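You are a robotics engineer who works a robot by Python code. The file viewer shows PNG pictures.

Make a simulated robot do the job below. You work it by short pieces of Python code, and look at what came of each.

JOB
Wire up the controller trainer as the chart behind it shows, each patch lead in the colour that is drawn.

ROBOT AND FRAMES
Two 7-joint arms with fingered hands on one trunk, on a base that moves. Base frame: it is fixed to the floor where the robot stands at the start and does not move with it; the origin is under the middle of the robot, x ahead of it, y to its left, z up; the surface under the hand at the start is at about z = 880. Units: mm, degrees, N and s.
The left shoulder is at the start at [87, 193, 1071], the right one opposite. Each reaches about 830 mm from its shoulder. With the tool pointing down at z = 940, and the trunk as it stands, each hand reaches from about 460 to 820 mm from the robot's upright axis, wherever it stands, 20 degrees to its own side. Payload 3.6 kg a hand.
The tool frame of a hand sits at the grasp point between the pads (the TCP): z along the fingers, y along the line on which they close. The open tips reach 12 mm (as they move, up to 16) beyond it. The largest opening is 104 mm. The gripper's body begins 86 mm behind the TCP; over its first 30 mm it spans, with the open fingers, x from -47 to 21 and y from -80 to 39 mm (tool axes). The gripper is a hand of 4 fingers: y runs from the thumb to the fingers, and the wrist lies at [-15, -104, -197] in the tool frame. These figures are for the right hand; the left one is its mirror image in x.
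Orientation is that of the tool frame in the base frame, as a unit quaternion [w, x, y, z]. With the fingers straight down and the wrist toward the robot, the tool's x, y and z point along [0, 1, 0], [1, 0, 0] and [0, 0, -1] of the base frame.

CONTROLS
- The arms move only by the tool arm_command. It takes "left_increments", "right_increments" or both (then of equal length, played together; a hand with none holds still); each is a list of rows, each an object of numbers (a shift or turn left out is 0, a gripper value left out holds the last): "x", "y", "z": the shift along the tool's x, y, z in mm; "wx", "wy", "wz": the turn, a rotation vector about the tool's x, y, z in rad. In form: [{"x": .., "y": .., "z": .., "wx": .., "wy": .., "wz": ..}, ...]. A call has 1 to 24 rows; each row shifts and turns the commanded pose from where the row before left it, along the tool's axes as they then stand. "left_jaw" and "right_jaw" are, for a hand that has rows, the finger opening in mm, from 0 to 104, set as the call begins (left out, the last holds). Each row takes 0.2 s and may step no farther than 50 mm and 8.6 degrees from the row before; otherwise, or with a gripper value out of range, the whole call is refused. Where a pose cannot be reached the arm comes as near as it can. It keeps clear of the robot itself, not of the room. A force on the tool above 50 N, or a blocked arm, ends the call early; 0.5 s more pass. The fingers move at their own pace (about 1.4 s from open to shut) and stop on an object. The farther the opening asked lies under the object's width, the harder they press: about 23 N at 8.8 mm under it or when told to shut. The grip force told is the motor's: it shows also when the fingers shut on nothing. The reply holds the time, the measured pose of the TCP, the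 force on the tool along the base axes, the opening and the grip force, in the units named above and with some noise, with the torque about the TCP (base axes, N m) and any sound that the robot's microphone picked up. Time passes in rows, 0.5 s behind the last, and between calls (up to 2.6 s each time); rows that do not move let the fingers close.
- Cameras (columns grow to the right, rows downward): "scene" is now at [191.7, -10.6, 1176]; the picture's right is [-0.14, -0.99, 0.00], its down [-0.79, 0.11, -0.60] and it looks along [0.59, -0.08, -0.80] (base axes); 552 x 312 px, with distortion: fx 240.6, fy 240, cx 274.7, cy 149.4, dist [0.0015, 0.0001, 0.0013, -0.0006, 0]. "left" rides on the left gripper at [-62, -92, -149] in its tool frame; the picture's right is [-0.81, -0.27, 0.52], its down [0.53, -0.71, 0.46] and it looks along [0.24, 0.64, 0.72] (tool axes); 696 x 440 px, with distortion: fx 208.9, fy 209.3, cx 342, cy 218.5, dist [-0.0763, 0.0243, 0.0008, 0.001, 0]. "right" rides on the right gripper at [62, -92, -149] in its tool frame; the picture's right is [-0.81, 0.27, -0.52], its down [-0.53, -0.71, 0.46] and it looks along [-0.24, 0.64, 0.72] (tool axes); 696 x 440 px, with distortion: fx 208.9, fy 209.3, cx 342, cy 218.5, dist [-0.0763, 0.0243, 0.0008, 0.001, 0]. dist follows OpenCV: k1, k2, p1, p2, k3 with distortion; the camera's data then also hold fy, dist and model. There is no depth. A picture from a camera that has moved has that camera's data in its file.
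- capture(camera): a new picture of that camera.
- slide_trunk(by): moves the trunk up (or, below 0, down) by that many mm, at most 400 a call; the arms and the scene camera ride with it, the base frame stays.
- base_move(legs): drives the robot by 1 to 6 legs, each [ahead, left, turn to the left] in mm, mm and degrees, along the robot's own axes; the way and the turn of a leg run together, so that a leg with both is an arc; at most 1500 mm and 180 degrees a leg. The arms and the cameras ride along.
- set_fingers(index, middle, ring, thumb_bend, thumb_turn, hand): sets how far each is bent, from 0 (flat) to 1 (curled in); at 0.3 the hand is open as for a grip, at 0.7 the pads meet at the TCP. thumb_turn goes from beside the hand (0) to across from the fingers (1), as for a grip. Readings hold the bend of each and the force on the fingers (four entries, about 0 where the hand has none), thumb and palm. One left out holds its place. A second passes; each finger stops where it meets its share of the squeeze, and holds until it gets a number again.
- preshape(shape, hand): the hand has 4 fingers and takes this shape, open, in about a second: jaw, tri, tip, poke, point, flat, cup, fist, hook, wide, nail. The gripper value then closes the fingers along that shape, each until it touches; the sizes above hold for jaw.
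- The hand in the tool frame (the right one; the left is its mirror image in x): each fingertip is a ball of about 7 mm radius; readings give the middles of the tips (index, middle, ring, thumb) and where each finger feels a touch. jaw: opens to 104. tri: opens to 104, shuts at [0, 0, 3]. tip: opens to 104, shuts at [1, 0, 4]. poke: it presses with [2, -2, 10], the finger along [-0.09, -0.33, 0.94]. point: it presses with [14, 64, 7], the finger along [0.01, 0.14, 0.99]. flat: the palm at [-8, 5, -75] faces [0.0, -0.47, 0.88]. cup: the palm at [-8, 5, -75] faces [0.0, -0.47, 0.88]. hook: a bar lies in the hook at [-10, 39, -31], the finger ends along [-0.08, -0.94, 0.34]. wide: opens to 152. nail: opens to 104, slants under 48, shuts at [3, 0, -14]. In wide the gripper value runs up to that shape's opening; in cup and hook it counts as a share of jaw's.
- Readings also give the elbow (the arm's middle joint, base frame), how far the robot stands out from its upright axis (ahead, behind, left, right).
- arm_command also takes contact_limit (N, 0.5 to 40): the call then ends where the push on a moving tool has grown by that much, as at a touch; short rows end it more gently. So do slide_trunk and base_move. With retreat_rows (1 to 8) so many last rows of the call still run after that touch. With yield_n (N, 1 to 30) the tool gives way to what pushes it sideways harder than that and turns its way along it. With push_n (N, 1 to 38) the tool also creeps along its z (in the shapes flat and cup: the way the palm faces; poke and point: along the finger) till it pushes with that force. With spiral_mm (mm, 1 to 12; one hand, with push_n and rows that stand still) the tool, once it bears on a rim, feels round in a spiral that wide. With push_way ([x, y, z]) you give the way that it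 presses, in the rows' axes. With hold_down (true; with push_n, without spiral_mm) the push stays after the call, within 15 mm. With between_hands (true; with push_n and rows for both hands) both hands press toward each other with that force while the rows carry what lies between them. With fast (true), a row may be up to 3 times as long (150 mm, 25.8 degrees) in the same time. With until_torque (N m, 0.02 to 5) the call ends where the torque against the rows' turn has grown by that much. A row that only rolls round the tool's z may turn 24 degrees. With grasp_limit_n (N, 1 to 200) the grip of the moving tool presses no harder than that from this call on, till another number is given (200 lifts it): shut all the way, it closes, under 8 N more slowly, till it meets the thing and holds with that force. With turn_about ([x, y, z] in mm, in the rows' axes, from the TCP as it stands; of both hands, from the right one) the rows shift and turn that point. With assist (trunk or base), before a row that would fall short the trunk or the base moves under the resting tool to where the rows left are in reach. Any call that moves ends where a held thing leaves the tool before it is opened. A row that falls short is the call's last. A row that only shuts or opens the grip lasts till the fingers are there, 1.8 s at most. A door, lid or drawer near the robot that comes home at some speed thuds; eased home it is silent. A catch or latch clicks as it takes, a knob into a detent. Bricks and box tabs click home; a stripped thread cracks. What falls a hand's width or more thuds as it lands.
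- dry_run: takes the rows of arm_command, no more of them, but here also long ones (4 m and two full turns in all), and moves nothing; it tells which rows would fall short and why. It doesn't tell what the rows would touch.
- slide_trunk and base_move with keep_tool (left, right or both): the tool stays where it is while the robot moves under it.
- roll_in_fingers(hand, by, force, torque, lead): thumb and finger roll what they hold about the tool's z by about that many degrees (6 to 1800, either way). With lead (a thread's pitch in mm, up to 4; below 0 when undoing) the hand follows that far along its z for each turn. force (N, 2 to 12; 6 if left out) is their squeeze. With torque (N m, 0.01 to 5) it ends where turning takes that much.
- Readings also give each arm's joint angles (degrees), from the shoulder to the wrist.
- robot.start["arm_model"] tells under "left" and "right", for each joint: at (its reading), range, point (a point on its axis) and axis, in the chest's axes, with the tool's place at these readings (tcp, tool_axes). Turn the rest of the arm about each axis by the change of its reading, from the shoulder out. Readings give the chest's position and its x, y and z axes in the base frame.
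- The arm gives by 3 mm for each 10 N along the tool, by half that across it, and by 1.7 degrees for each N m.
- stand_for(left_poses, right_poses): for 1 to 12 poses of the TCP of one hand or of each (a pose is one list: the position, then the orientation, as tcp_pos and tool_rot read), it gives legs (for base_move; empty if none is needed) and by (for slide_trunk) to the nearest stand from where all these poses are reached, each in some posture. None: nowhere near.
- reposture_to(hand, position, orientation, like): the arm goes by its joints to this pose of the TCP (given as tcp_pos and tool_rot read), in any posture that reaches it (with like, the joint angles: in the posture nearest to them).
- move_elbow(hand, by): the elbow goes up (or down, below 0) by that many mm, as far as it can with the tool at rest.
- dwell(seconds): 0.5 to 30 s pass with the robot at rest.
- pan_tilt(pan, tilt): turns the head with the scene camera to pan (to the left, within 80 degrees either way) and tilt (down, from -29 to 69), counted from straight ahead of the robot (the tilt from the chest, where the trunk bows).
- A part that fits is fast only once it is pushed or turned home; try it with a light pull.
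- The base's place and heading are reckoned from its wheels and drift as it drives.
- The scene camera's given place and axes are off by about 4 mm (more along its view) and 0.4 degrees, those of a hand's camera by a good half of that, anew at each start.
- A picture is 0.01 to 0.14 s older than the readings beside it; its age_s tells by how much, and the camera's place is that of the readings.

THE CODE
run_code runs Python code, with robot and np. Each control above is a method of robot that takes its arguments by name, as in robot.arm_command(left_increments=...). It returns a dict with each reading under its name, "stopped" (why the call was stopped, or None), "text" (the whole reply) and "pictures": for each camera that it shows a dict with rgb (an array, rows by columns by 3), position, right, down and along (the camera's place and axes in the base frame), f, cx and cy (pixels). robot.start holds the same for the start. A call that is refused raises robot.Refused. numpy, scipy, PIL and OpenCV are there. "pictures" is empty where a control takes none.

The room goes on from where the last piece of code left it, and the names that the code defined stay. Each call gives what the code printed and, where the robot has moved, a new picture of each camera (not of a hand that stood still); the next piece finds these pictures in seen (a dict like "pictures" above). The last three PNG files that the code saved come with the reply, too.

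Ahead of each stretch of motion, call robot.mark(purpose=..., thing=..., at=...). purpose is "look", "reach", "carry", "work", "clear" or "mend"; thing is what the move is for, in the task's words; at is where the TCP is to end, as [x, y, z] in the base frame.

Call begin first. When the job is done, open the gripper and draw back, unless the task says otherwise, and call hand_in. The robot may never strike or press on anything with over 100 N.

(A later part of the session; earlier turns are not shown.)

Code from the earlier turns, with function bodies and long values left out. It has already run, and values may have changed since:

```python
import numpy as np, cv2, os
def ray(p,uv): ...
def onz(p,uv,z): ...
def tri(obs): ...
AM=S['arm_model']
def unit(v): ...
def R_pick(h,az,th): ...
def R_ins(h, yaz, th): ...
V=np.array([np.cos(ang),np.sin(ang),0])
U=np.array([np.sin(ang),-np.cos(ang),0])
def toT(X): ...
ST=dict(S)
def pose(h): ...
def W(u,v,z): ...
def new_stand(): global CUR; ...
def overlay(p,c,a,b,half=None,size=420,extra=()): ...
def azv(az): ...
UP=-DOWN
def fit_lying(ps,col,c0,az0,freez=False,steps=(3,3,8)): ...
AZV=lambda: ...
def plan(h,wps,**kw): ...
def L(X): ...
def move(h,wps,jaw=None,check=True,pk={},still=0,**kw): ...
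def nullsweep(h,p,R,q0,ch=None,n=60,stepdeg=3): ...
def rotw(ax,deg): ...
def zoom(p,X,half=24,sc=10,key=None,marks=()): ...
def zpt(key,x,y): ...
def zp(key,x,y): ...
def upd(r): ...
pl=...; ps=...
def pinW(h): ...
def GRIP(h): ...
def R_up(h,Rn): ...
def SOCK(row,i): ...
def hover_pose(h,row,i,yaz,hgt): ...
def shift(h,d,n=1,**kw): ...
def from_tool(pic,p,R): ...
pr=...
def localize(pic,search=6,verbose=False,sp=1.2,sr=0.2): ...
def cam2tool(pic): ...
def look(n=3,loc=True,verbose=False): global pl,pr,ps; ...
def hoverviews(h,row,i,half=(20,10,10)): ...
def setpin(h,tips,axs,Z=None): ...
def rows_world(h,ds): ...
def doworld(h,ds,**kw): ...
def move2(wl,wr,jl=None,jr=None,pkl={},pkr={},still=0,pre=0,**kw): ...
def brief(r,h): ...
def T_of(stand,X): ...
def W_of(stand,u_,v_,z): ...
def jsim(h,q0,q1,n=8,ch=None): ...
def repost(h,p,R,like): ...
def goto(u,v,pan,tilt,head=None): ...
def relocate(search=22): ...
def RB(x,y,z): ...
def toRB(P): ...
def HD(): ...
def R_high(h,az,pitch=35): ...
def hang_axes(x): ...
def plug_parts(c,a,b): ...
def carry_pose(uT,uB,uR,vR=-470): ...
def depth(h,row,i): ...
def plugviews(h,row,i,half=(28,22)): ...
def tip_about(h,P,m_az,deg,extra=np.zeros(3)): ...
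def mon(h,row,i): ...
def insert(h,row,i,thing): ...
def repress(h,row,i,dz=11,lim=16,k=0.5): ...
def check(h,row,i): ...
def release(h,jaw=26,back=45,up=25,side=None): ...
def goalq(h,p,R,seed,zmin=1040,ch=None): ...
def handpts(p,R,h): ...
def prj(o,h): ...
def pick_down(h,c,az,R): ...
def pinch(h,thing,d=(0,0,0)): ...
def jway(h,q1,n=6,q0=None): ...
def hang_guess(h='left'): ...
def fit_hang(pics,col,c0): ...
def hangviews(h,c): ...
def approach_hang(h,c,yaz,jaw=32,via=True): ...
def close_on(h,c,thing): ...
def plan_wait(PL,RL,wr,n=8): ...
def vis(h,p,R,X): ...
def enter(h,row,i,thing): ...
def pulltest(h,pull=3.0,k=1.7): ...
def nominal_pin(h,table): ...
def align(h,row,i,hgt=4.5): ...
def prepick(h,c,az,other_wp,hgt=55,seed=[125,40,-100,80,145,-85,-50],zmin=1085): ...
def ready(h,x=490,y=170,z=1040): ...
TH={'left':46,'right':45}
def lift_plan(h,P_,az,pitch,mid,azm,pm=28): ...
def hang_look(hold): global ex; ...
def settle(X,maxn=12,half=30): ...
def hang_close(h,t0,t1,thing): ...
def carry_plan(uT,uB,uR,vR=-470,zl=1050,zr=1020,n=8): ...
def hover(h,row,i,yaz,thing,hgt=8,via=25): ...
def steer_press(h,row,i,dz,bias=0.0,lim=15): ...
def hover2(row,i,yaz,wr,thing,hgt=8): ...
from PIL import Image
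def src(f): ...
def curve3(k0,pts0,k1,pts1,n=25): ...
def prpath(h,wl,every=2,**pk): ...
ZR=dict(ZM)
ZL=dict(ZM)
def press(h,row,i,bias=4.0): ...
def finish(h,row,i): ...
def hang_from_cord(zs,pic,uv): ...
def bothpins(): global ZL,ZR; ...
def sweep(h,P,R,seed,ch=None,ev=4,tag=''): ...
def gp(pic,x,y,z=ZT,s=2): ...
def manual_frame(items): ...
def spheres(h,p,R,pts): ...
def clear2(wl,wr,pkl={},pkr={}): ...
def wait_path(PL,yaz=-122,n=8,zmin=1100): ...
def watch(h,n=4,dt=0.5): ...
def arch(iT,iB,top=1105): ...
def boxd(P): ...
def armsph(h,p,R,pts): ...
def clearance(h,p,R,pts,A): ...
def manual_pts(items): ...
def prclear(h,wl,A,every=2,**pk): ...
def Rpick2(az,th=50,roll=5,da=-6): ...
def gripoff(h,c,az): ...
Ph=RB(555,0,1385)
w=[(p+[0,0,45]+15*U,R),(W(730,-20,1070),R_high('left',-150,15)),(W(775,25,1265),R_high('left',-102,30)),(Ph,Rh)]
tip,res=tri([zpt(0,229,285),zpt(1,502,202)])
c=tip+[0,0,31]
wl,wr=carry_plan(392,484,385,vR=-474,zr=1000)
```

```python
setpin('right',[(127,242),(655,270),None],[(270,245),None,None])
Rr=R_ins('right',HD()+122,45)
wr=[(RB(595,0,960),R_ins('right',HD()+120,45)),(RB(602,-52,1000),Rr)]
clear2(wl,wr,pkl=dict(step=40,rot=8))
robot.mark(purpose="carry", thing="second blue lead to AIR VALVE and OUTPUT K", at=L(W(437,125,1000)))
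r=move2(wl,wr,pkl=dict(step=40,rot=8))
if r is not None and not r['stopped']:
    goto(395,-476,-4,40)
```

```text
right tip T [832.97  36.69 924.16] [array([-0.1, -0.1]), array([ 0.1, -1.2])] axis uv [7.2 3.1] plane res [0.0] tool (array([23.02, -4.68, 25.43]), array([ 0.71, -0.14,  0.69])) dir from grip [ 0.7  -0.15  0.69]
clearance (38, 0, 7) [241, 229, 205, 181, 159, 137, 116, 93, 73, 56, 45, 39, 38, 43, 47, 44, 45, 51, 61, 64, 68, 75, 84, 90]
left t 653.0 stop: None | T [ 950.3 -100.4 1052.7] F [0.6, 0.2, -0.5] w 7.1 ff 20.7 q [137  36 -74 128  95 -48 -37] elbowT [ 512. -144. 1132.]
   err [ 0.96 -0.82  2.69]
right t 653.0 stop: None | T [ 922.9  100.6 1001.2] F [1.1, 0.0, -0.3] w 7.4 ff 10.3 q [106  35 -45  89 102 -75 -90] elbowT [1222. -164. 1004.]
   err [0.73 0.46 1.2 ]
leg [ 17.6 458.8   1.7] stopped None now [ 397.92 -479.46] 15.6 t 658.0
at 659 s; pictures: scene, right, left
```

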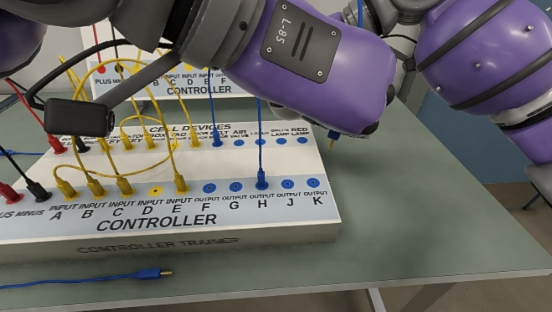

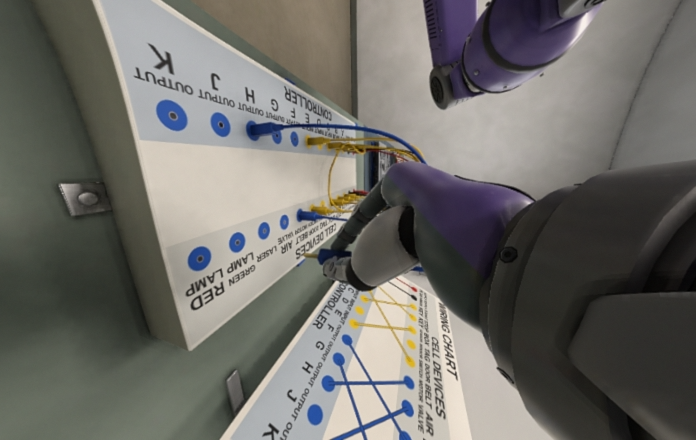

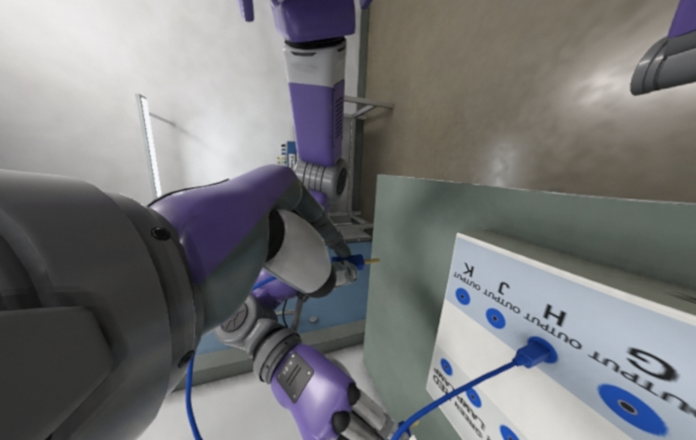

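```python
relocate(search=22); bothpins()
mk=[SOCK(r_,i) for r_ in (0,1) for i in range(7,12)]
Image.fromarray(zoom(ps,SOCK(0,9)+50*V,half=80,sc=5,marks=mk)).save('b.png')
```

```text
sockets seen [10, 8, 4] O [450.29 -33.83 880.88] ang 15.23 robot T [ 395.92 -480.93] heading rel 0.4 L [ 476.39  -77.12 1054.37] R [ 441.5   120.39 1001.25]
at 660 s; pictures: a.png, b.png
```

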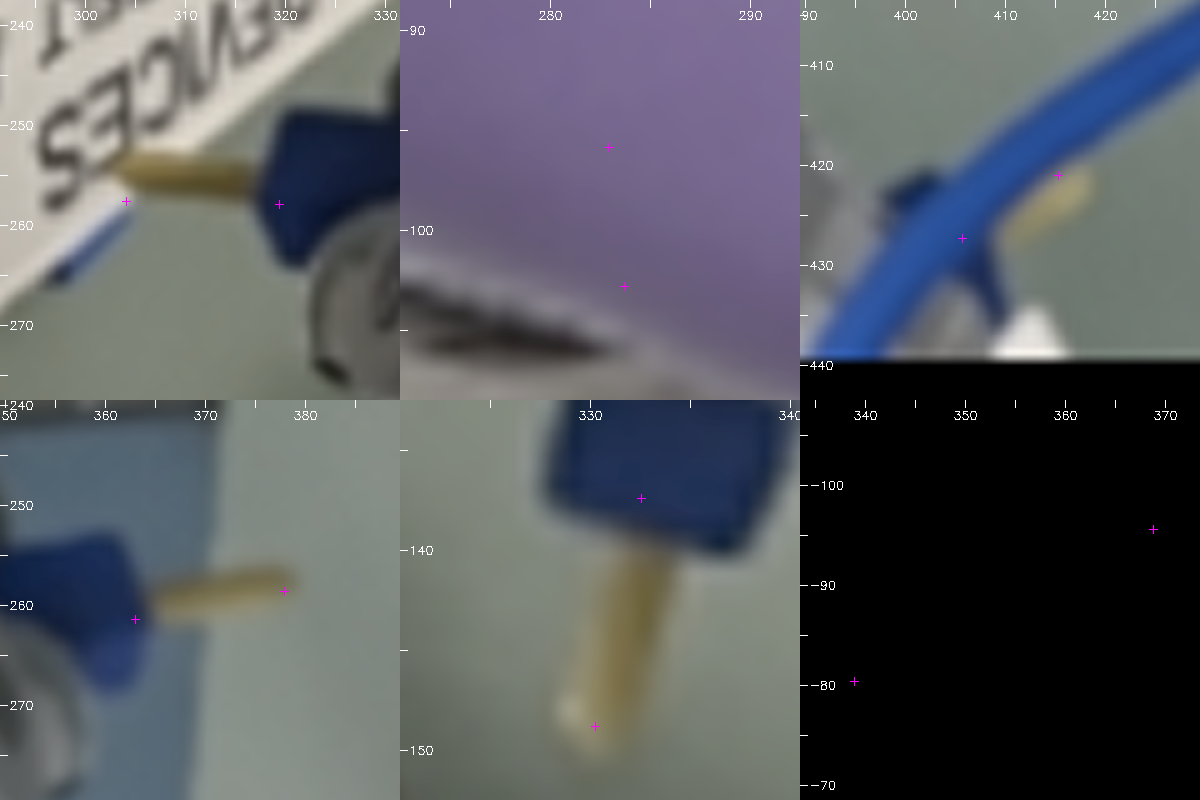

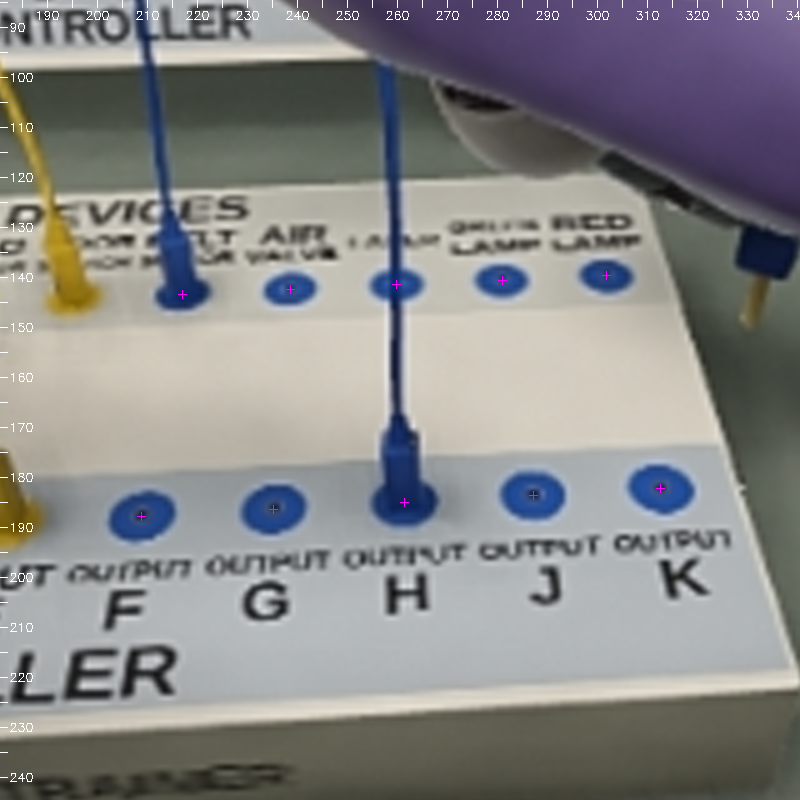

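```python
setpin('left',[(300,181),(590,365),None],[(155,205),(645,150),None],Z=ZL)
setpin('right',[(113,168),None,(1086,182)],[(250,182),None,(1000,236)],Z=ZR)
hp,hR=hover_pose('right',1,8,122,8); A9=arch(7,9)
wr=[(hp+[0,0,32]+45*U+3*V,hR),(hp+[0,0,14]+8*U,hR),(hp,hR)]
prclear('right',wr,A9,every=1,step=22)
robot.mark(purpose="carry", thing="blue plug to AIR VALVE", at=L(hp))
r=move('right',wr,pk=dict(step=22),still=2)
look(); hoverviews('right',1,8,half=(20,10,20))
```

```text
left tip T [ 475.31  -75.98 1017.17] [array([ 0.1, -0. ]), array([ 0. , -0.4])] axis uv [-3.7 -3.7] plane res [-0.2, 0.6] tool (array([-26.06,  -1.69,  26.54]), array([-0.77, -0.03,  0.64])) dir from grip [-0.74  0.01  0.68]
right tip T [442.07 122.58 964.59] [array([0.1, 0.1]), array([ 0.4, -0.4])] axis uv [3.7 0.3] plane res [0.1, -0.7] tool (array([25.01, -1.7 , 26.85]), array([ 0.73, -0.06,  0.68])) dir from grip [ 0.68 -0.06  0.73]
[106  35 -45  90 102 -74 -90] e 0 tcp [ 441.  120. 1001.] elb [ 750. -133. 1003.] wr [ 599.   66. 1150.] arch 61 box 127
[104  35 -46  90 101 -73 -90] e 0 tcp [434. 121. 991.] elb [ 748. -133.  996.] wr [ 594.   66. 1138.] arch 59 box 117
[102  34 -46  91 100 -70 -90] e 0 tcp [418. 121. 973.] elb [ 742. -134.  983.] wr [ 581.   67. 1116.] arch 56 box 100
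[100  32 -47  91  99 -67 -90] e 0 tcp [400. 121. 959.] elb [ 735. -133.  972.] wr [ 567.   67. 1097.] arch 47 box 85
[ 99  30 -49  92  96 -64 -89] e 0 tcp [378. 119. 948.] elb [ 723. -129.  967.] wr [ 545.   65. 1087.] arch 35 box 74
[ 99  28 -50  91  94 -63 -88] e 0 tcp [359. 118. 936.] elb [ 713. -126.  961.] wr [ 526.   64. 1075.] arch 21 box 62
[ 98  28 -51  91  93 -62 -88] e 0 tcp [354. 118. 926.] elb [ 710. -127.  956.] wr [ 521.   64. 1064.] arch 18 box 51
right t 661.4 stop: None | T [355.9 117.9 923.8] F [-0.3, -0.2, 0.9] w 7.0 ff 11.2 q [ 97  27 -50  91  93 -62 -88] elbowT [ 709. -127.  952.]
   err [ 0.5  -1.98 -1.71] deg 0.35
pin tip - socket (u,v,z) [ 0.96 -0.25  7.05] axis [ 0. -0.]
at 661 s; pictures: scene, right, a.png
```

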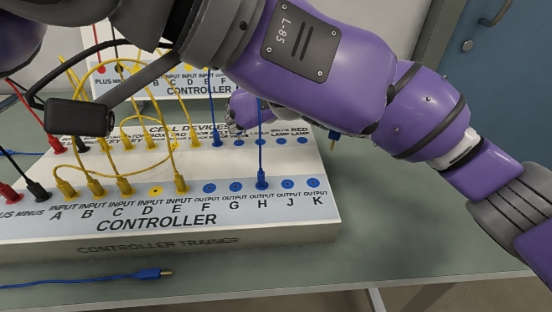

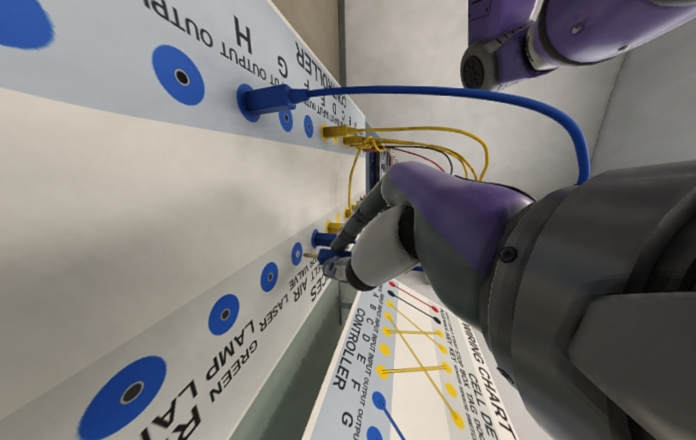

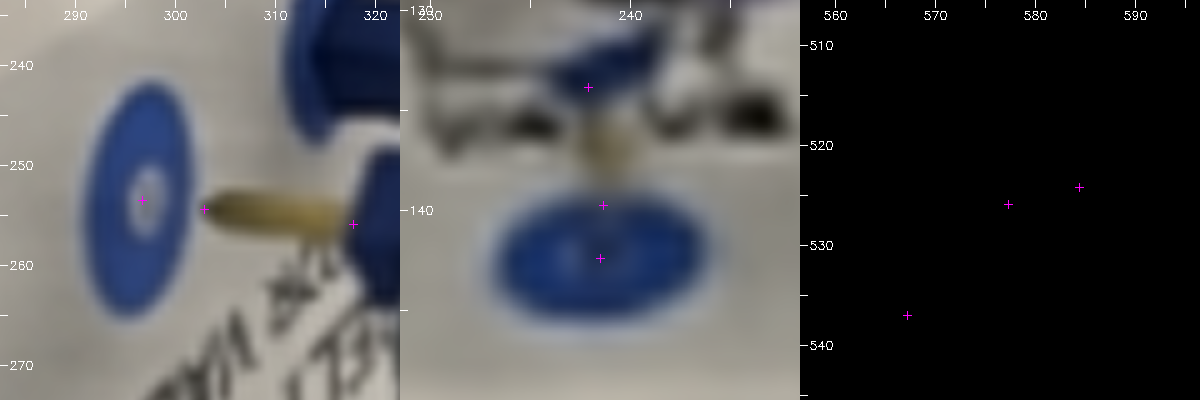

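```python
setpin('right',[(203,209),(609,203),None],[(340,221),(602,115),None])
insert('right',1,8,'blue plug into AIR VALVE')
```

```text
right tip T [353.67 119.45 888.21] [array([0., 0.]), array([0. , 0.1])] axis uv [-1.9  1.7] plane res [0.1, 0.2] tool (array([25.22, -2.13, 26.18]), array([ 0.7 , -0.05,  0.71])) dir from grip [ 0.69 -0.07  0.72]
correct -1.6719351092765682 0.5515670951032915 -7.322244577646188 tilt [-1.92  1.69]
right t 662.1 stop: None | T [352.1 118.5 921.4] F [-0.1, -0.2, -0.4] w 7.0 ff 11.2 q [ 99  26 -51  89  92 -64 -87] elbowT [ 698. -121.  958.]
   err [-0.82 -0.43  0.61] deg 0.13
then 0.0808896669766378 0.8742310304427412 -4.677115702033916
t 664.1 stop stopped in row 8 (right hand): the force on the tool changed by as muc | moved uvz [ -0.05   0.95 -11.  ] F uvz [ 0.11 -0.34  1.7 ] Tq [0.04, -0.02, -0.02] w 7.3 ff 11.4 11.3
pin tip - socket (u,v,z) [-0.52 -0.02 -5.58] axis [-0.  0.]
   F(e,y,z) [-0.3  0.1  1.7] M(e,y) [ 0.01 -0.06] idx [ 2.8 10.4  4.4] thumb [  2.1 -10.8   3.3] grip [-1.1  0.1 26.4]
t 666.2 stop  | moved uvz [  1.18   0.92 -11.6 ] F uvz [ 0.9  -3.15 10.2 ] Tq [0.0, 0.01, -0.03] w 7.4 ff 12.9 11.7
EXTRA ['heard: snap']
   F(e,y,z) [-3.1  0.9 10.2] M(e,y) [-0.02 -0.06] idx [ 2.8 10.4  4.4] thumb [  2.1 -10.8   3.3] grip [-0.  -0.  14.4]
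t 667.6 stop  | moved uvz [ 0.71 -0.82  2.1 ] F uvz [-0.06 -1.75 -0.4 ] Tq [0.02, 0.0, 0.05] w 7.8 ff 12.1 10.7
t 668.3 stop  | moved uvz [-0.04  0.22  0.5 ] F uvz [-0.39 -2.59 -3.9 ] Tq [0.01, -0.01, 0.0] w 7.7 ff 11.7 9.9
depth 15.268222223661837
HOLDS
at 668 s; pictures: scene, right, a.png
```

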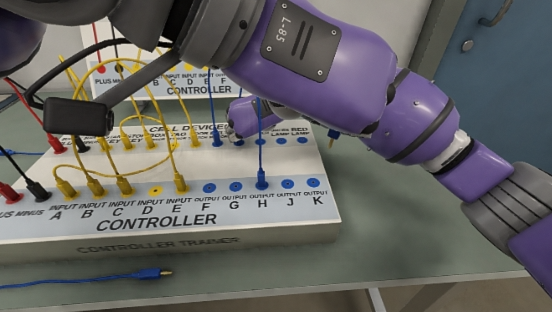

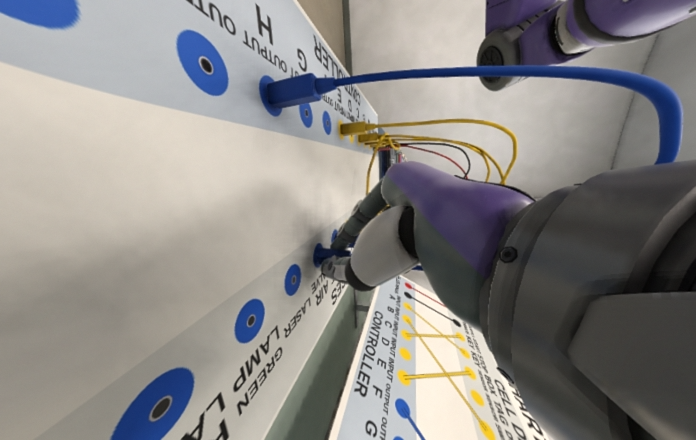

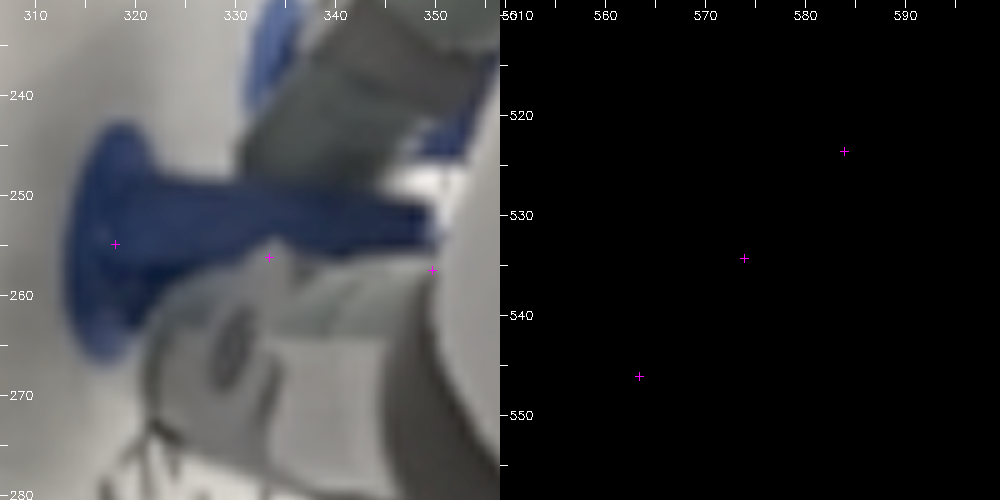

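```python
p,R=pose('right'); e=unit(np.r_[R[:2,2],0])
robot.mark(purpose="clear", thing="blue plug in AIR VALVE", at=L(p-22*e+[0,0,30]+60*U))
release('right',back=25,up=30,side=55*U)
look()
wr=[(W(570,140,985),R_ins('right',AZV()+122,44))]
hp,hR=hover_pose('left',0,11,-97,8); clear2([(hp+[0,0,45]-22*V,hR),(hp,hR)],wr,pkl=dict(step=25))
prclear('left',[(hp+[0,0,45]-22*V,hR),(hp,hR)],A9,every=2,step=25)
r=hover2(0,11,-97,wr,'blue plug to OUTPUT K')
print(ST['left_finger forces'],ST['left_fingertips'])
```

```text
right t 670.2 stop: None | T [422.7  98.9 931.6] F [-0.1, 0.5, 0.1] w 24.9 ff 0.1 q [ 96  37 -46  97  99 -68 -89] elbowT [ 756. -150.  958.]
clearance (61, 1, 4) [78, 70, 61, 64, 70, 79, 86, 93]
[137  36 -76 128  89 -47 -33] e 0 tcp [ 478.  -70. 1044.] elb [  39. -137. 1132.] wr [ 323. -134. 1192.] arch 65 box 172
[134  33 -83 132  62 -50  -8] e 0 tcp [ 482.  -44. 1003.] elb [  54. -126. 1119.] wr [ 342. -146. 1143.] arch 49 box 128
[128  29 -87 132  42 -57   5] e 0 tcp [485. -20. 959.] elb [  73. -112. 1085.] wr [ 360. -147. 1094.] arch 46 box 84
[123  30 -90 130  37 -54   3] e 0 tcp [484.  -4. 926.] elb [  71. -112. 1061.] wr [ 360. -131. 1061.] arch 35 box 51
[137.  35. -80. 131.  74. -47. -18.] e 0.1 0.0 elbow [  46. -133. 1132.] wrist [ 332. -143. 1170.]
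[124.  30. -91. 130.  36. -54.   4.] e 0.0 0.0 elbow [  71. -112. 1064.] wrist [ 360. -131. 1061.]
left t 672.0 stop: None | T [484.5  -3.6 922.9] F [-0.7, 0.8, -0.4] w 6.7 ff 20.9 q [122  30 -89 130  36 -55   2] elbowT [  73. -111. 1054.]
   err [ 0.21 -0.23 -3.03]
right t 672.0 stop: None | T [569.5 140.5 984.8] F [-0.3, 0.3, 0.6] w 24.9 ff 0.1 q [ 104   44  -39   77  109  -86 -107] elbowT [ 789. -161. 1000.]
   err [ 0.35  0.61 -0.2 ]
pin tip - socket (u,v,z) [-0.15  0.69  5.92] axis [-0.  -0.1]
[20.9, 0.0, 0.0, 0.1, 20.9, 0.1] [[-0.7, 8.2, 4.3], [8.3, -1.2, -58.1], [24.8, -4.8, -66.3], [-0.8, -11.9, 2.4]]
at 672 s; pictures: scene, right, left, a.png
```

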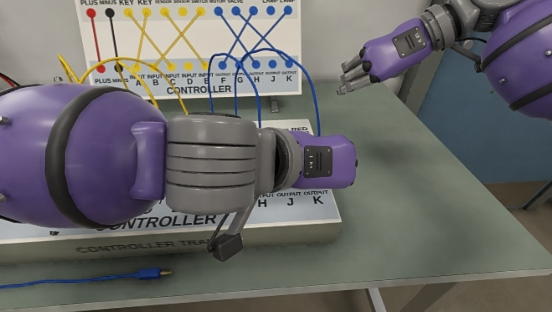

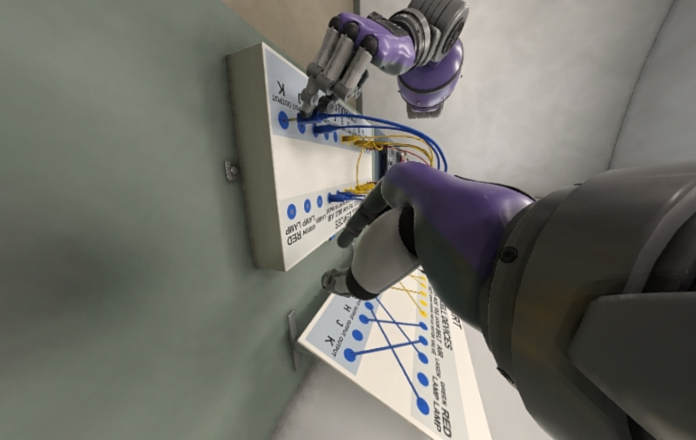

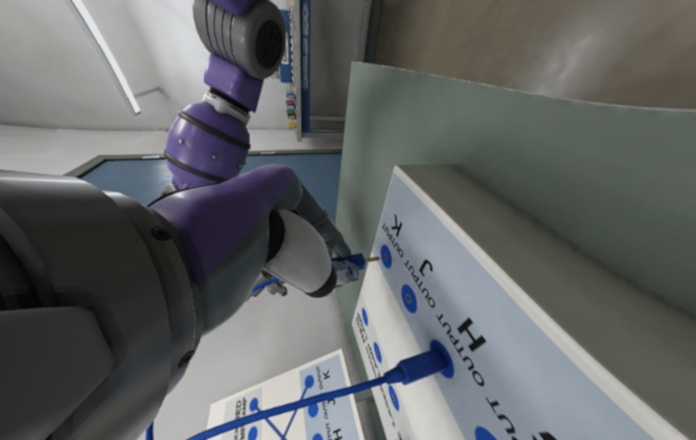

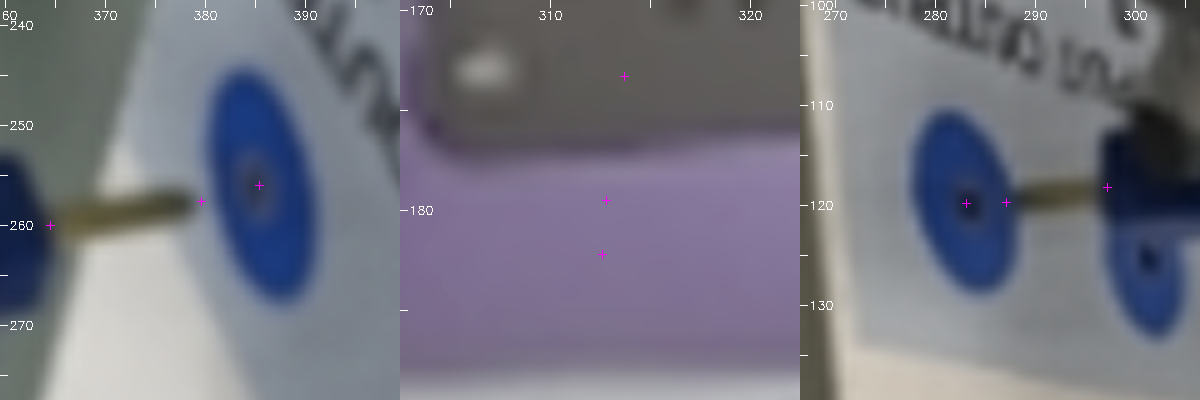

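```python
setpin('left',[(198,202),None,(1008,200)],[(55,226),None,(1100,190)])
insert('left',0,11,'blue plug into OUTPUT K')
```

```text
left tip T [483.66   0.54 887.18] [array([ 0., -0.]), array([0.1, 0.1])] axis uv [-0.4 -1.4] plane res [0.2, 0.9] tool (array([-25.88,  -1.84,  26.17]), array([-0.78, -0.03,  0.62])) dir from grip [-0.74  0.    0.67]
correct 0.33725889593615843 -0.5396565295858439 -6.292699084339915 tilt [-0.37 -1.36]
t 674.3 stop stopped in row 8 (left hand): the force on the tool changed by as much | moved uvz [-0.26 -3.25 -9.9 ] F uvz [ 1.32  0.68 -0.3 ] Tq [-0.01, -0.02, -0.01] w 6.7 ff 21.9 20.6
pin tip - socket (u,v,z) [-0.81 -1.8  -3.22] axis [-0.2 -1.2]
   F(e,y,z) [ 0.9  1.2 -0.3] M(e,y) [ 0.03 -0.01] idx [-0.7  8.2  4.3] thumb [  0.4 -12.    1.6] grip [-2.  -3.1 31.4]
NOT IN
at 674 s; pictures: scene, left, a.png
```

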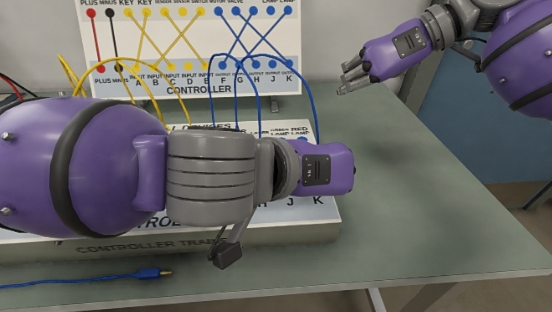

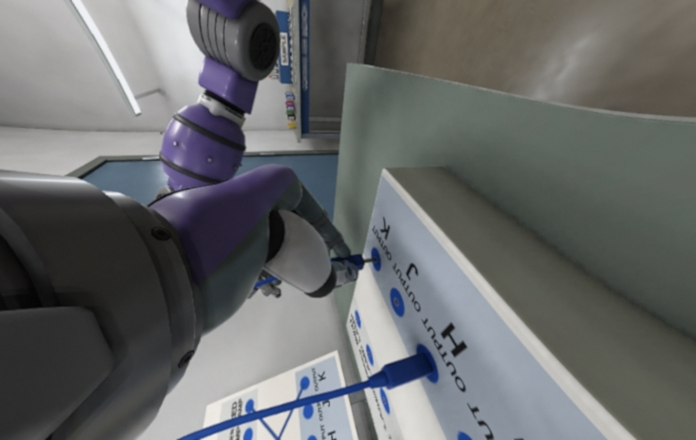

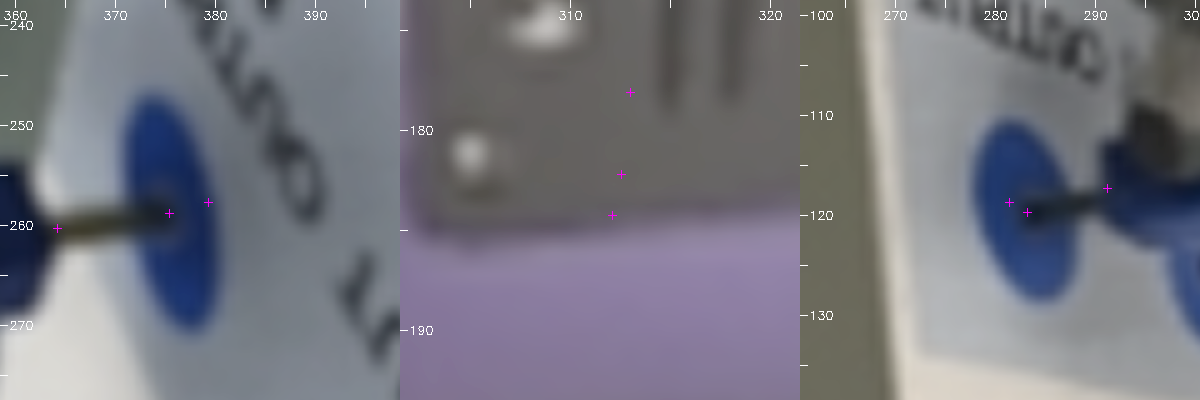

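```python
finish('left',0,11)
```

```text
t 676.5 stop  | moved uvz [ -0.69   0.5  -15.  ] F uvz [4.37 0.05 8.8 ] Tq [-0.08, -0.04, -0.05] w 6.7 ff 24.2 19.5
EXTRA ['heard: snap']
   F(e,y,z) [0.7 4.3 8.8] M(e,y) [ 0.03 -0.04] idx [-0.8  8.6  4.7] thumb [  0.5 -11.7   2.2] grip [-3.5 -3.2 16.2]
t 677.6 stop  | moved uvz [-1.29  0.97  0.5 ] F uvz [3.08 1.03 0.3 ] Tq [-0.11, 0.01, -0.04] w 6.7 ff 23.2 19.6
t 678.3 stop  | moved uvz [1.79 0.86 1.2 ] F uvz [ 2.22  0.54 -4.1 ] Tq [-0.08, 0.0, -0.05] w 6.7 ff 22.3 19.6
depth 15.913094977971582
HOLDS
at 678 s; pictures: scene, left, a.png
```

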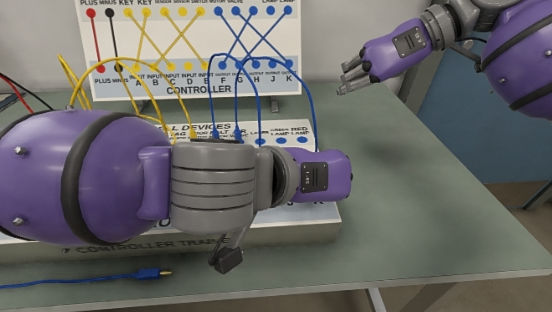

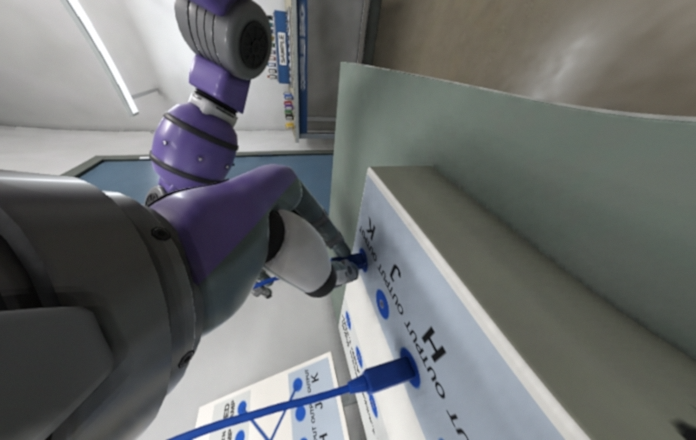

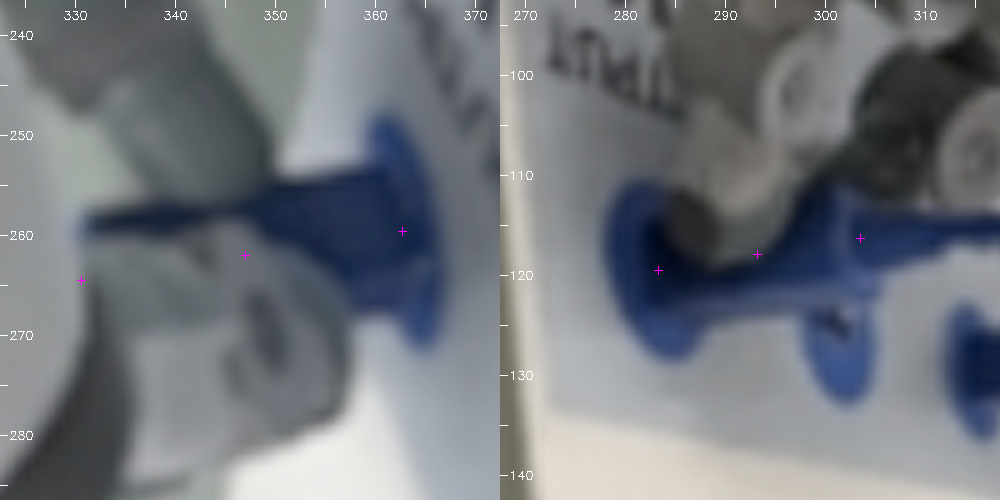

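```python
p,R=pose('left')
for b,u_ in ((62,45),(55,40),(45,35),(38,30)):
    t=robot.dry_run(left_increments=plan('left',[(p-b*unit(np.r_[R[:2,2],0])+[0,0,u_],R)],step=25))['text']
    if 'every row' in t: break
robot.mark(purpose="clear", thing="blue plug in OUTPUT K", at=L(p-b*V+[0,0,u_]))
release('left',jaw=32,back=b,up=u_)
look(4)
Image.fromarray(ps['rgb']).resize((1104,624),Image.LANCZOS).save('s.png')
def R_hold(yaz,D,tilt): return rotw(np.cross(UP,azv(HD()+D)),tilt)@R_ins('right',HD()+yaz,45)
rgR=np.array(AM['right']['range'])
for P in [(430,-110,1220),(480,-110,1220),(430,-40,1220),(380,-150,1220),(480,-200,1220)]:
    for yaz,D,tilt in [(150,95,25),(150,100,18),(140,95,20),(130,95,20)]:
        ns=nullsweep('right',RB(*P),R_hold(yaz,D,tilt),[140,35,-70,90,130,-90,-100],n=12,stepdeg=4)
        if not ns: print(P,yaz,D,tilt,'-'); continue
        mg=[np.minimum(q-rgR[:,0],rgR[:,1]-q).min() for q,pts in ns]; k=int(np.argmax(mg))
        print(P,yaz,D,tilt,'margin %.0f'%mg[k],np.round(ns[k][0]).astype(int),toRB(ns[k][1][3]).round(),len(ns))
```

```text
left t 680.1 stop: None | T [472.5 -66.8 946.7] F [0.6, 0.4, 0.2] w 34.0 ff 0.0 q [123  30 -86 142  37 -66   9] elbowT [  69. -111. 1062.]
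(430, -110, 1220) 150 95 25 margin 6 [ 163   36  -79   75  146 -109  -97] [ 295. -352. 1238.] 4
(430, -110, 1220) 150 100 18 margin 10 [ 160   40  -76   79  148 -104  -98] [ 291. -372. 1222.] 7
(430, -110, 1220) 140 95 20 margin 12 [ 155   40  -66   84  138 -103  -85] [ 299. -374. 1209.] 8
(430, -110, 1220) 130 95 20 margin 15 [ 154   42  -61   90  131 -100  -75] [ 297. -382. 1202.] 9
(480, -110, 1220) 150 95 25 margin 3 [ 167   29  -92   61  148 -111 -110] [ 299. -320. 1258.] 3
(480, -110, 1220) 150 100 18 margin 8 [ 162   34  -85   65  148 -107 -108] [ 303. -342. 1237.] 6
(480, -110, 1220) 140 95 20 margin 11 [ 158   36  -74   71  137 -104  -95] [ 307. -351. 1222.] 8
(480, -110, 1220) 130 95 20 margin 14 [156  38 -69  79 130 -99 -85] [ 304. -365. 1213.] 9
(430, -40, 1220) 150 95 25 margin 10 [ 160   27  -74   74  143 -105  -91] [ 319. -307. 1242.] 6
(430, -40, 1220) 150 100 18 margin 14 [ 154   30  -66   78  140 -101  -89] [ 328. -325. 1216.] 9
(430, -40, 1220) 140 95 20 margin 16 [153  30 -62  83 133 -99 -78] [ 327. -328. 1214.] 9
(430, -40, 1220) 130 95 20 margin 18 [152  31 -58  90 125 -97 -68] [ 327. -334. 1209.] 10
(380, -150, 1220) 150 95 25 margin 5 [ 164   46  -76   86  150 -110  -92] [ 266. -395. 1225.] 4
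(380, -150, 1220) 150 100 18 margin 9 [ 161   49  -73   89  152 -106  -94] [ 260. -412. 1208.] 6
(380, -150, 1220) 140 95 20 margin 10 [ 156   49  -63   93  143 -105  -81] [ 269. -412. 1197.] 8
(380, -150, 1220) 130 95 20 margin 13 [ 155   50  -58   98  137 -102  -72] [ 266. -417. 1191.] 8
(480, -200, 1220) 150 95 25 -
(480, -200, 1220) 150 100 18 -
(480, -200, 1220) 140 95 20 margin 4 [ 164   44  -86   67  142 -111 -107] [ 272. -389. 1225.] 4
(480, -200, 1220) 130 95 20 margin 9 [ 159   47  -73   75  133 -106  -95] [ 273. -404. 1204.] 6
at 680 s; pictures: scene, left, s.png
```

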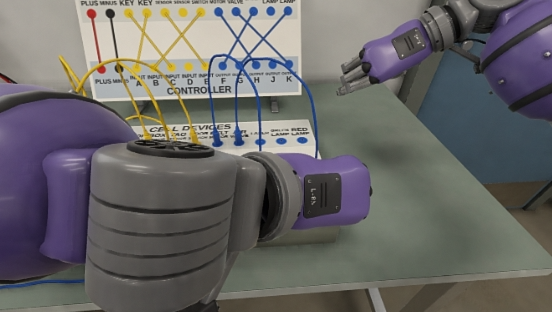

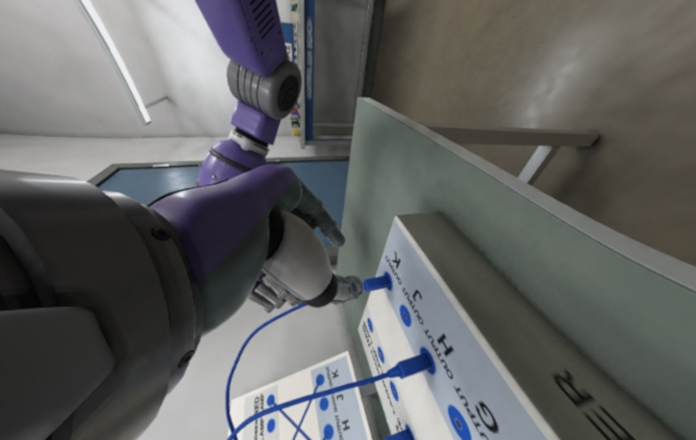

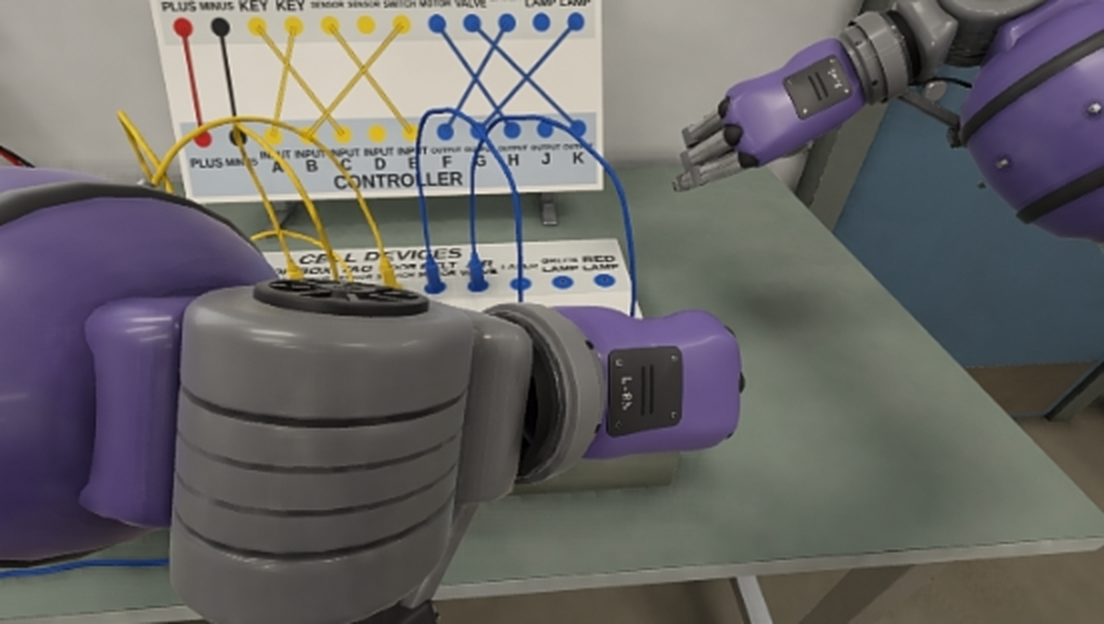

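```python
def ray_v(pic,x,y,v,s=2):
    d=ray(pic,[(x/s,y/s)])[0]; t=(v-toT(pic['position'])[1])/(d@V); return toT(pic['position']+t*d).round()
print(ray_v(ps,442,110,60),ray_v(ps,525,116,60),ray_v(ps,240,118,60),ray_v(ps,121,112,60))
Rpk=R_pick('right',HD()+90,45)
qg=goalq('right',RB(500,-215,1000),Rpk,[100,55,-85,120,37,-35,100],zmin=1080)
o=jsim('right',ST['right_joint angles'],qg,n=8); prj(o,'right')
wr=[(t[1],t[2]) for t in o[1:]]
wl=[(RB(395,40,985),R_ins('left',HD()-115,46)),(RB(392,140,1000),R_ins('left',HD()-130,46))]
prpath('left',wl); clear2(wl,wr,pkr=dict(rot=8.2))
```

```text
[ 351.   60. 1079.] [ 407.   60. 1074.] [ 218.   60. 1077.] [ 145.   60. 1082.]
[ 104.   44.  -39.   77.  109.  -86. -107.] tcp [569. 140. 983.] kn [ 538.   96. 1026.] cam [ 726.   64. 1047.] elb [ 788. -161. 1003.] wr [ 725.   89. 1136.]
[108.  49. -46.  82. 109. -81. -88.] tcp [584. 130. 991.] kn [ 543.  102. 1040.] cam [ 719.   31. 1072.] elb [ 807. -174. 1023.] wr [ 724.   70. 1155.]
[112.  54. -52.  87. 109. -75. -68.] tcp [596. 116. 996.] kn [ 552.  107. 1049.] cam [ 706.    1. 1092.] elb [ 825. -190. 1041.] wr [ 724.   50. 1167.]
[116.  59. -59.  92. 108. -70. -49.] tcp [604. 100. 999.] kn [ 564.  110. 1054.] cam [ 691.  -23. 1107.] elb [ 841. -209. 1056.] wr [ 726.   30. 1172.]
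[120.  64. -65.  98. 108. -65. -30.] tcp [610.  84. 999.] kn [ 580.  111. 1055.] cam [ 677.  -42. 1119.] elb [ 856. -230. 1068.] wr [ 731.    9. 1172.]
[125.  69. -72. 103. 108. -60. -11.] tcp [613.  67. 998.] kn [ 598.  108. 1052.] cam [ 666.  -55. 1128.] elb [ 869. -254. 1076.] wr [ 737.  -13. 1166.]
[129.  74. -78. 108. 108. -55.   8.] tcp [613.  50. 997.] kn [ 618.  100. 1045.] cam [ 660.  -63. 1137.] elb [ 880. -280. 1081.] wr [ 745.  -35. 1157.]
[133.  79. -85. 113. 107. -50.  27.] tcp [611.  35. 998.] kn [ 636.   88. 1035.] cam [ 661.  -68. 1144.] elb [ 889. -306. 1082.] wr [ 752.  -59. 1144.]
[137.  84. -91. 118. 107. -45.  46.] tcp [ 608.   20. 1000.] kn [ 650.   71. 1021.] cam [ 670.  -71. 1149.] elb [ 895. -333. 1079.] wr [ 759.  -83. 1129.]
[124  30 -85 141  39 -65   8] e 5 tcp [472. -66. 948.] kn [518. -97. 990.] cam [ 360. -208.  993.] elb [  72. -112. 1068.] wr [ 351. -188. 1085.]
[135  49 -87 141  68 -43 -17] e 17 tcp [409. -79. 971.] kn [ 450. -116. 1013.] cam [ 277. -199. 1024.] elb [ -15. -175. 1108.] wr [ 273. -156. 1122.]
[136  73 -85 141 114 -42 -71] e 0 tcp [321. -89. 991.] kn [ 354. -132. 1033.] cam [ 167. -174. 1050.] elb [ -88. -283. 1093.] wr [ 166. -151. 1139.]
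[ 132   82  -81  130  138  -58 -104] e 0 tcp [ 253.  -90. 1000.] kn [ 278. -139. 1042.] cam [  87. -147. 1059.] elb [-103. -330. 1081.] wr [  89. -124. 1148.]
clearance (147, 2, 2) [147, 151, 160, 169, 179, 189, 200, 210, 222, 234, 246, 251, 257, 264, 270, 278, 285, 294, 303, 307]
at 680 s; pictures: none, as the robot has not moved
```

```python
wl=[(RB(425,30,985),R_ins('left',HD()-118,44)),(RB(415,140,1000),R_ins('left',HD()-132,46))]
prclear('left',wl,np.vstack([arch(7,9,1080),arch(4,6,1080),arch(6,3,1080),arch(2,4,1080)]),every=3)
robot.mark(purpose="reach", thing="third blue lead", at=L(W(-211,-111,900)))
r=move2(wl,wr,jr=32,pkr=dict(rot=8.2))
if r is not None and not r['stopped']:
    x,y,hd=ST['robot x, y, heading']; P0=np.array([x,y,0.]); legs=[]
    for t in [W(345,-615,0),W(-225,-625,0)]:
        d=rotw(UP,-hd)@(t-P0); legs.append([float(d[0]),float(d[1]),0.]); P0=t
    print(np.round(legs))
    r=upd(robot.base_move(legs=legs)); new_stand(); print(r['stopped'],r['time'])
```

```text
[127  36 -85 141  46 -57   2] e 6 tcp [455. -63. 956.] elb [  42. -128. 1080.] wr [ 327. -174. 1096.] arch 67 box 82
[135  64 -86 133 111 -42 -68] e 0 tcp [347. -56. 988.] elb [ -65. -238. 1100.] wr [ 193. -114. 1140.] arch 46 box 115
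[ 129   78  -79  124  139  -61 -107] e 0 tcp [ 253.  -67. 1000.] elb [ -97. -308. 1080.] wr [  88.  -96. 1148.] arch 46 box 128
left t 684.3 stop: None | T [255.5 -69.  997.9] F [-0.7, 0.0, -0.1] w 34.0 ff 0.1 q [ 124   78  -73  125  138  -60 -106] elbowT [ -97. -308. 1073.]
   err [-1.46 -2.74 -2.1 ]
right t 684.3 stop: None | T [ 608.8   21.5 1000.7] F [-0.7, -0.9, -0.6] w 31.8 ff 0.0 q [ 91  82 -41 118 103 -51  48] elbowT [ 895. -326. 1050.]
   err [ 1.31 -0.67  0.68]
[[-134.   52.    0.]
 [  -6.  570.    0.]]
None 690.6
at 691 s; pictures: scene, right, left
```

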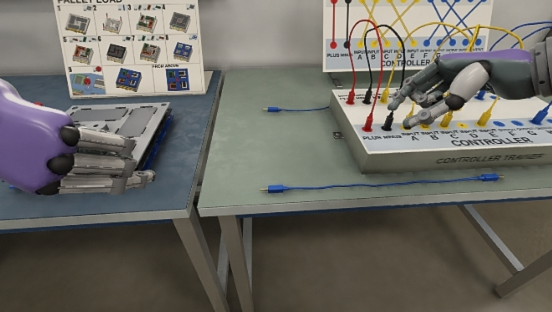

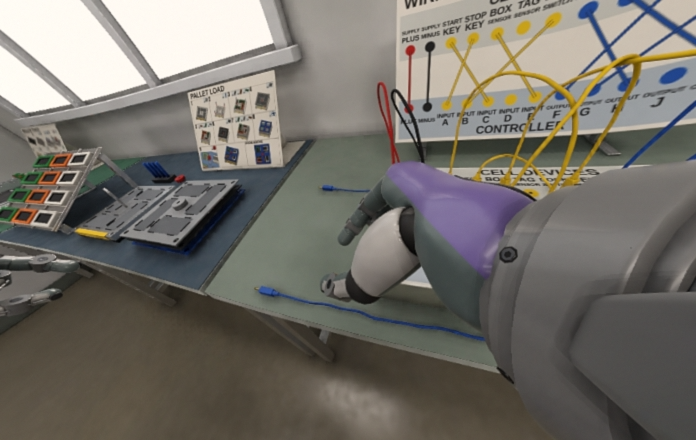

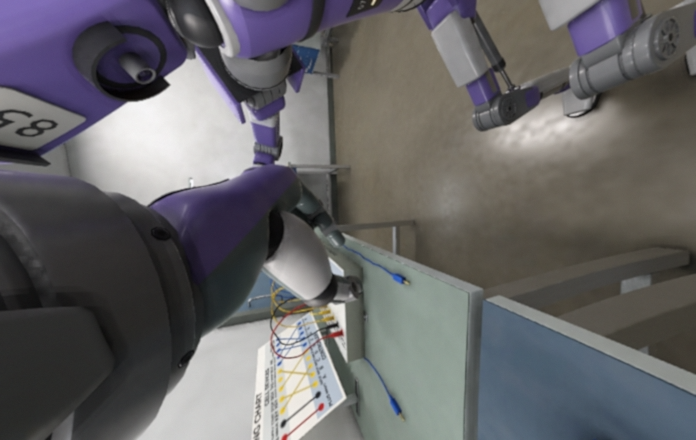

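```python
look(loc=False)
mk=[SOCK(r_,i) for r_ in (0,1) for i in range(12)]
Image.fromarray(zoom(ps,SOCK(0,5)+30*V,half=100,sc=6,key=0,marks=mk)).save('b.png')
c0=onz(ps,[(276,188.5)],825.8)[0] if True else None; print(toT(c0))
c,az=fit_lying([ps,pr,pl],'b',c0,AZV()+90,steps=(5,5,8)); c,az=fit_lying([ps,pr,pl],'b',c,az)
print(toT(c),az-AZV(),toRB(c))
Image.fromarray(np.hstack([overlay(q,c,azv(az),UP,size=400) for q in (ps,pl,pr)])).save('a.png')
```

```text
[-206.35 -109.03  825.8 ]
[-206.02 -109.91  825.8 ] 90.22509788743402 [513.74 -33.61 825.8 ]
at 691 s; pictures: b.png, a.png
```

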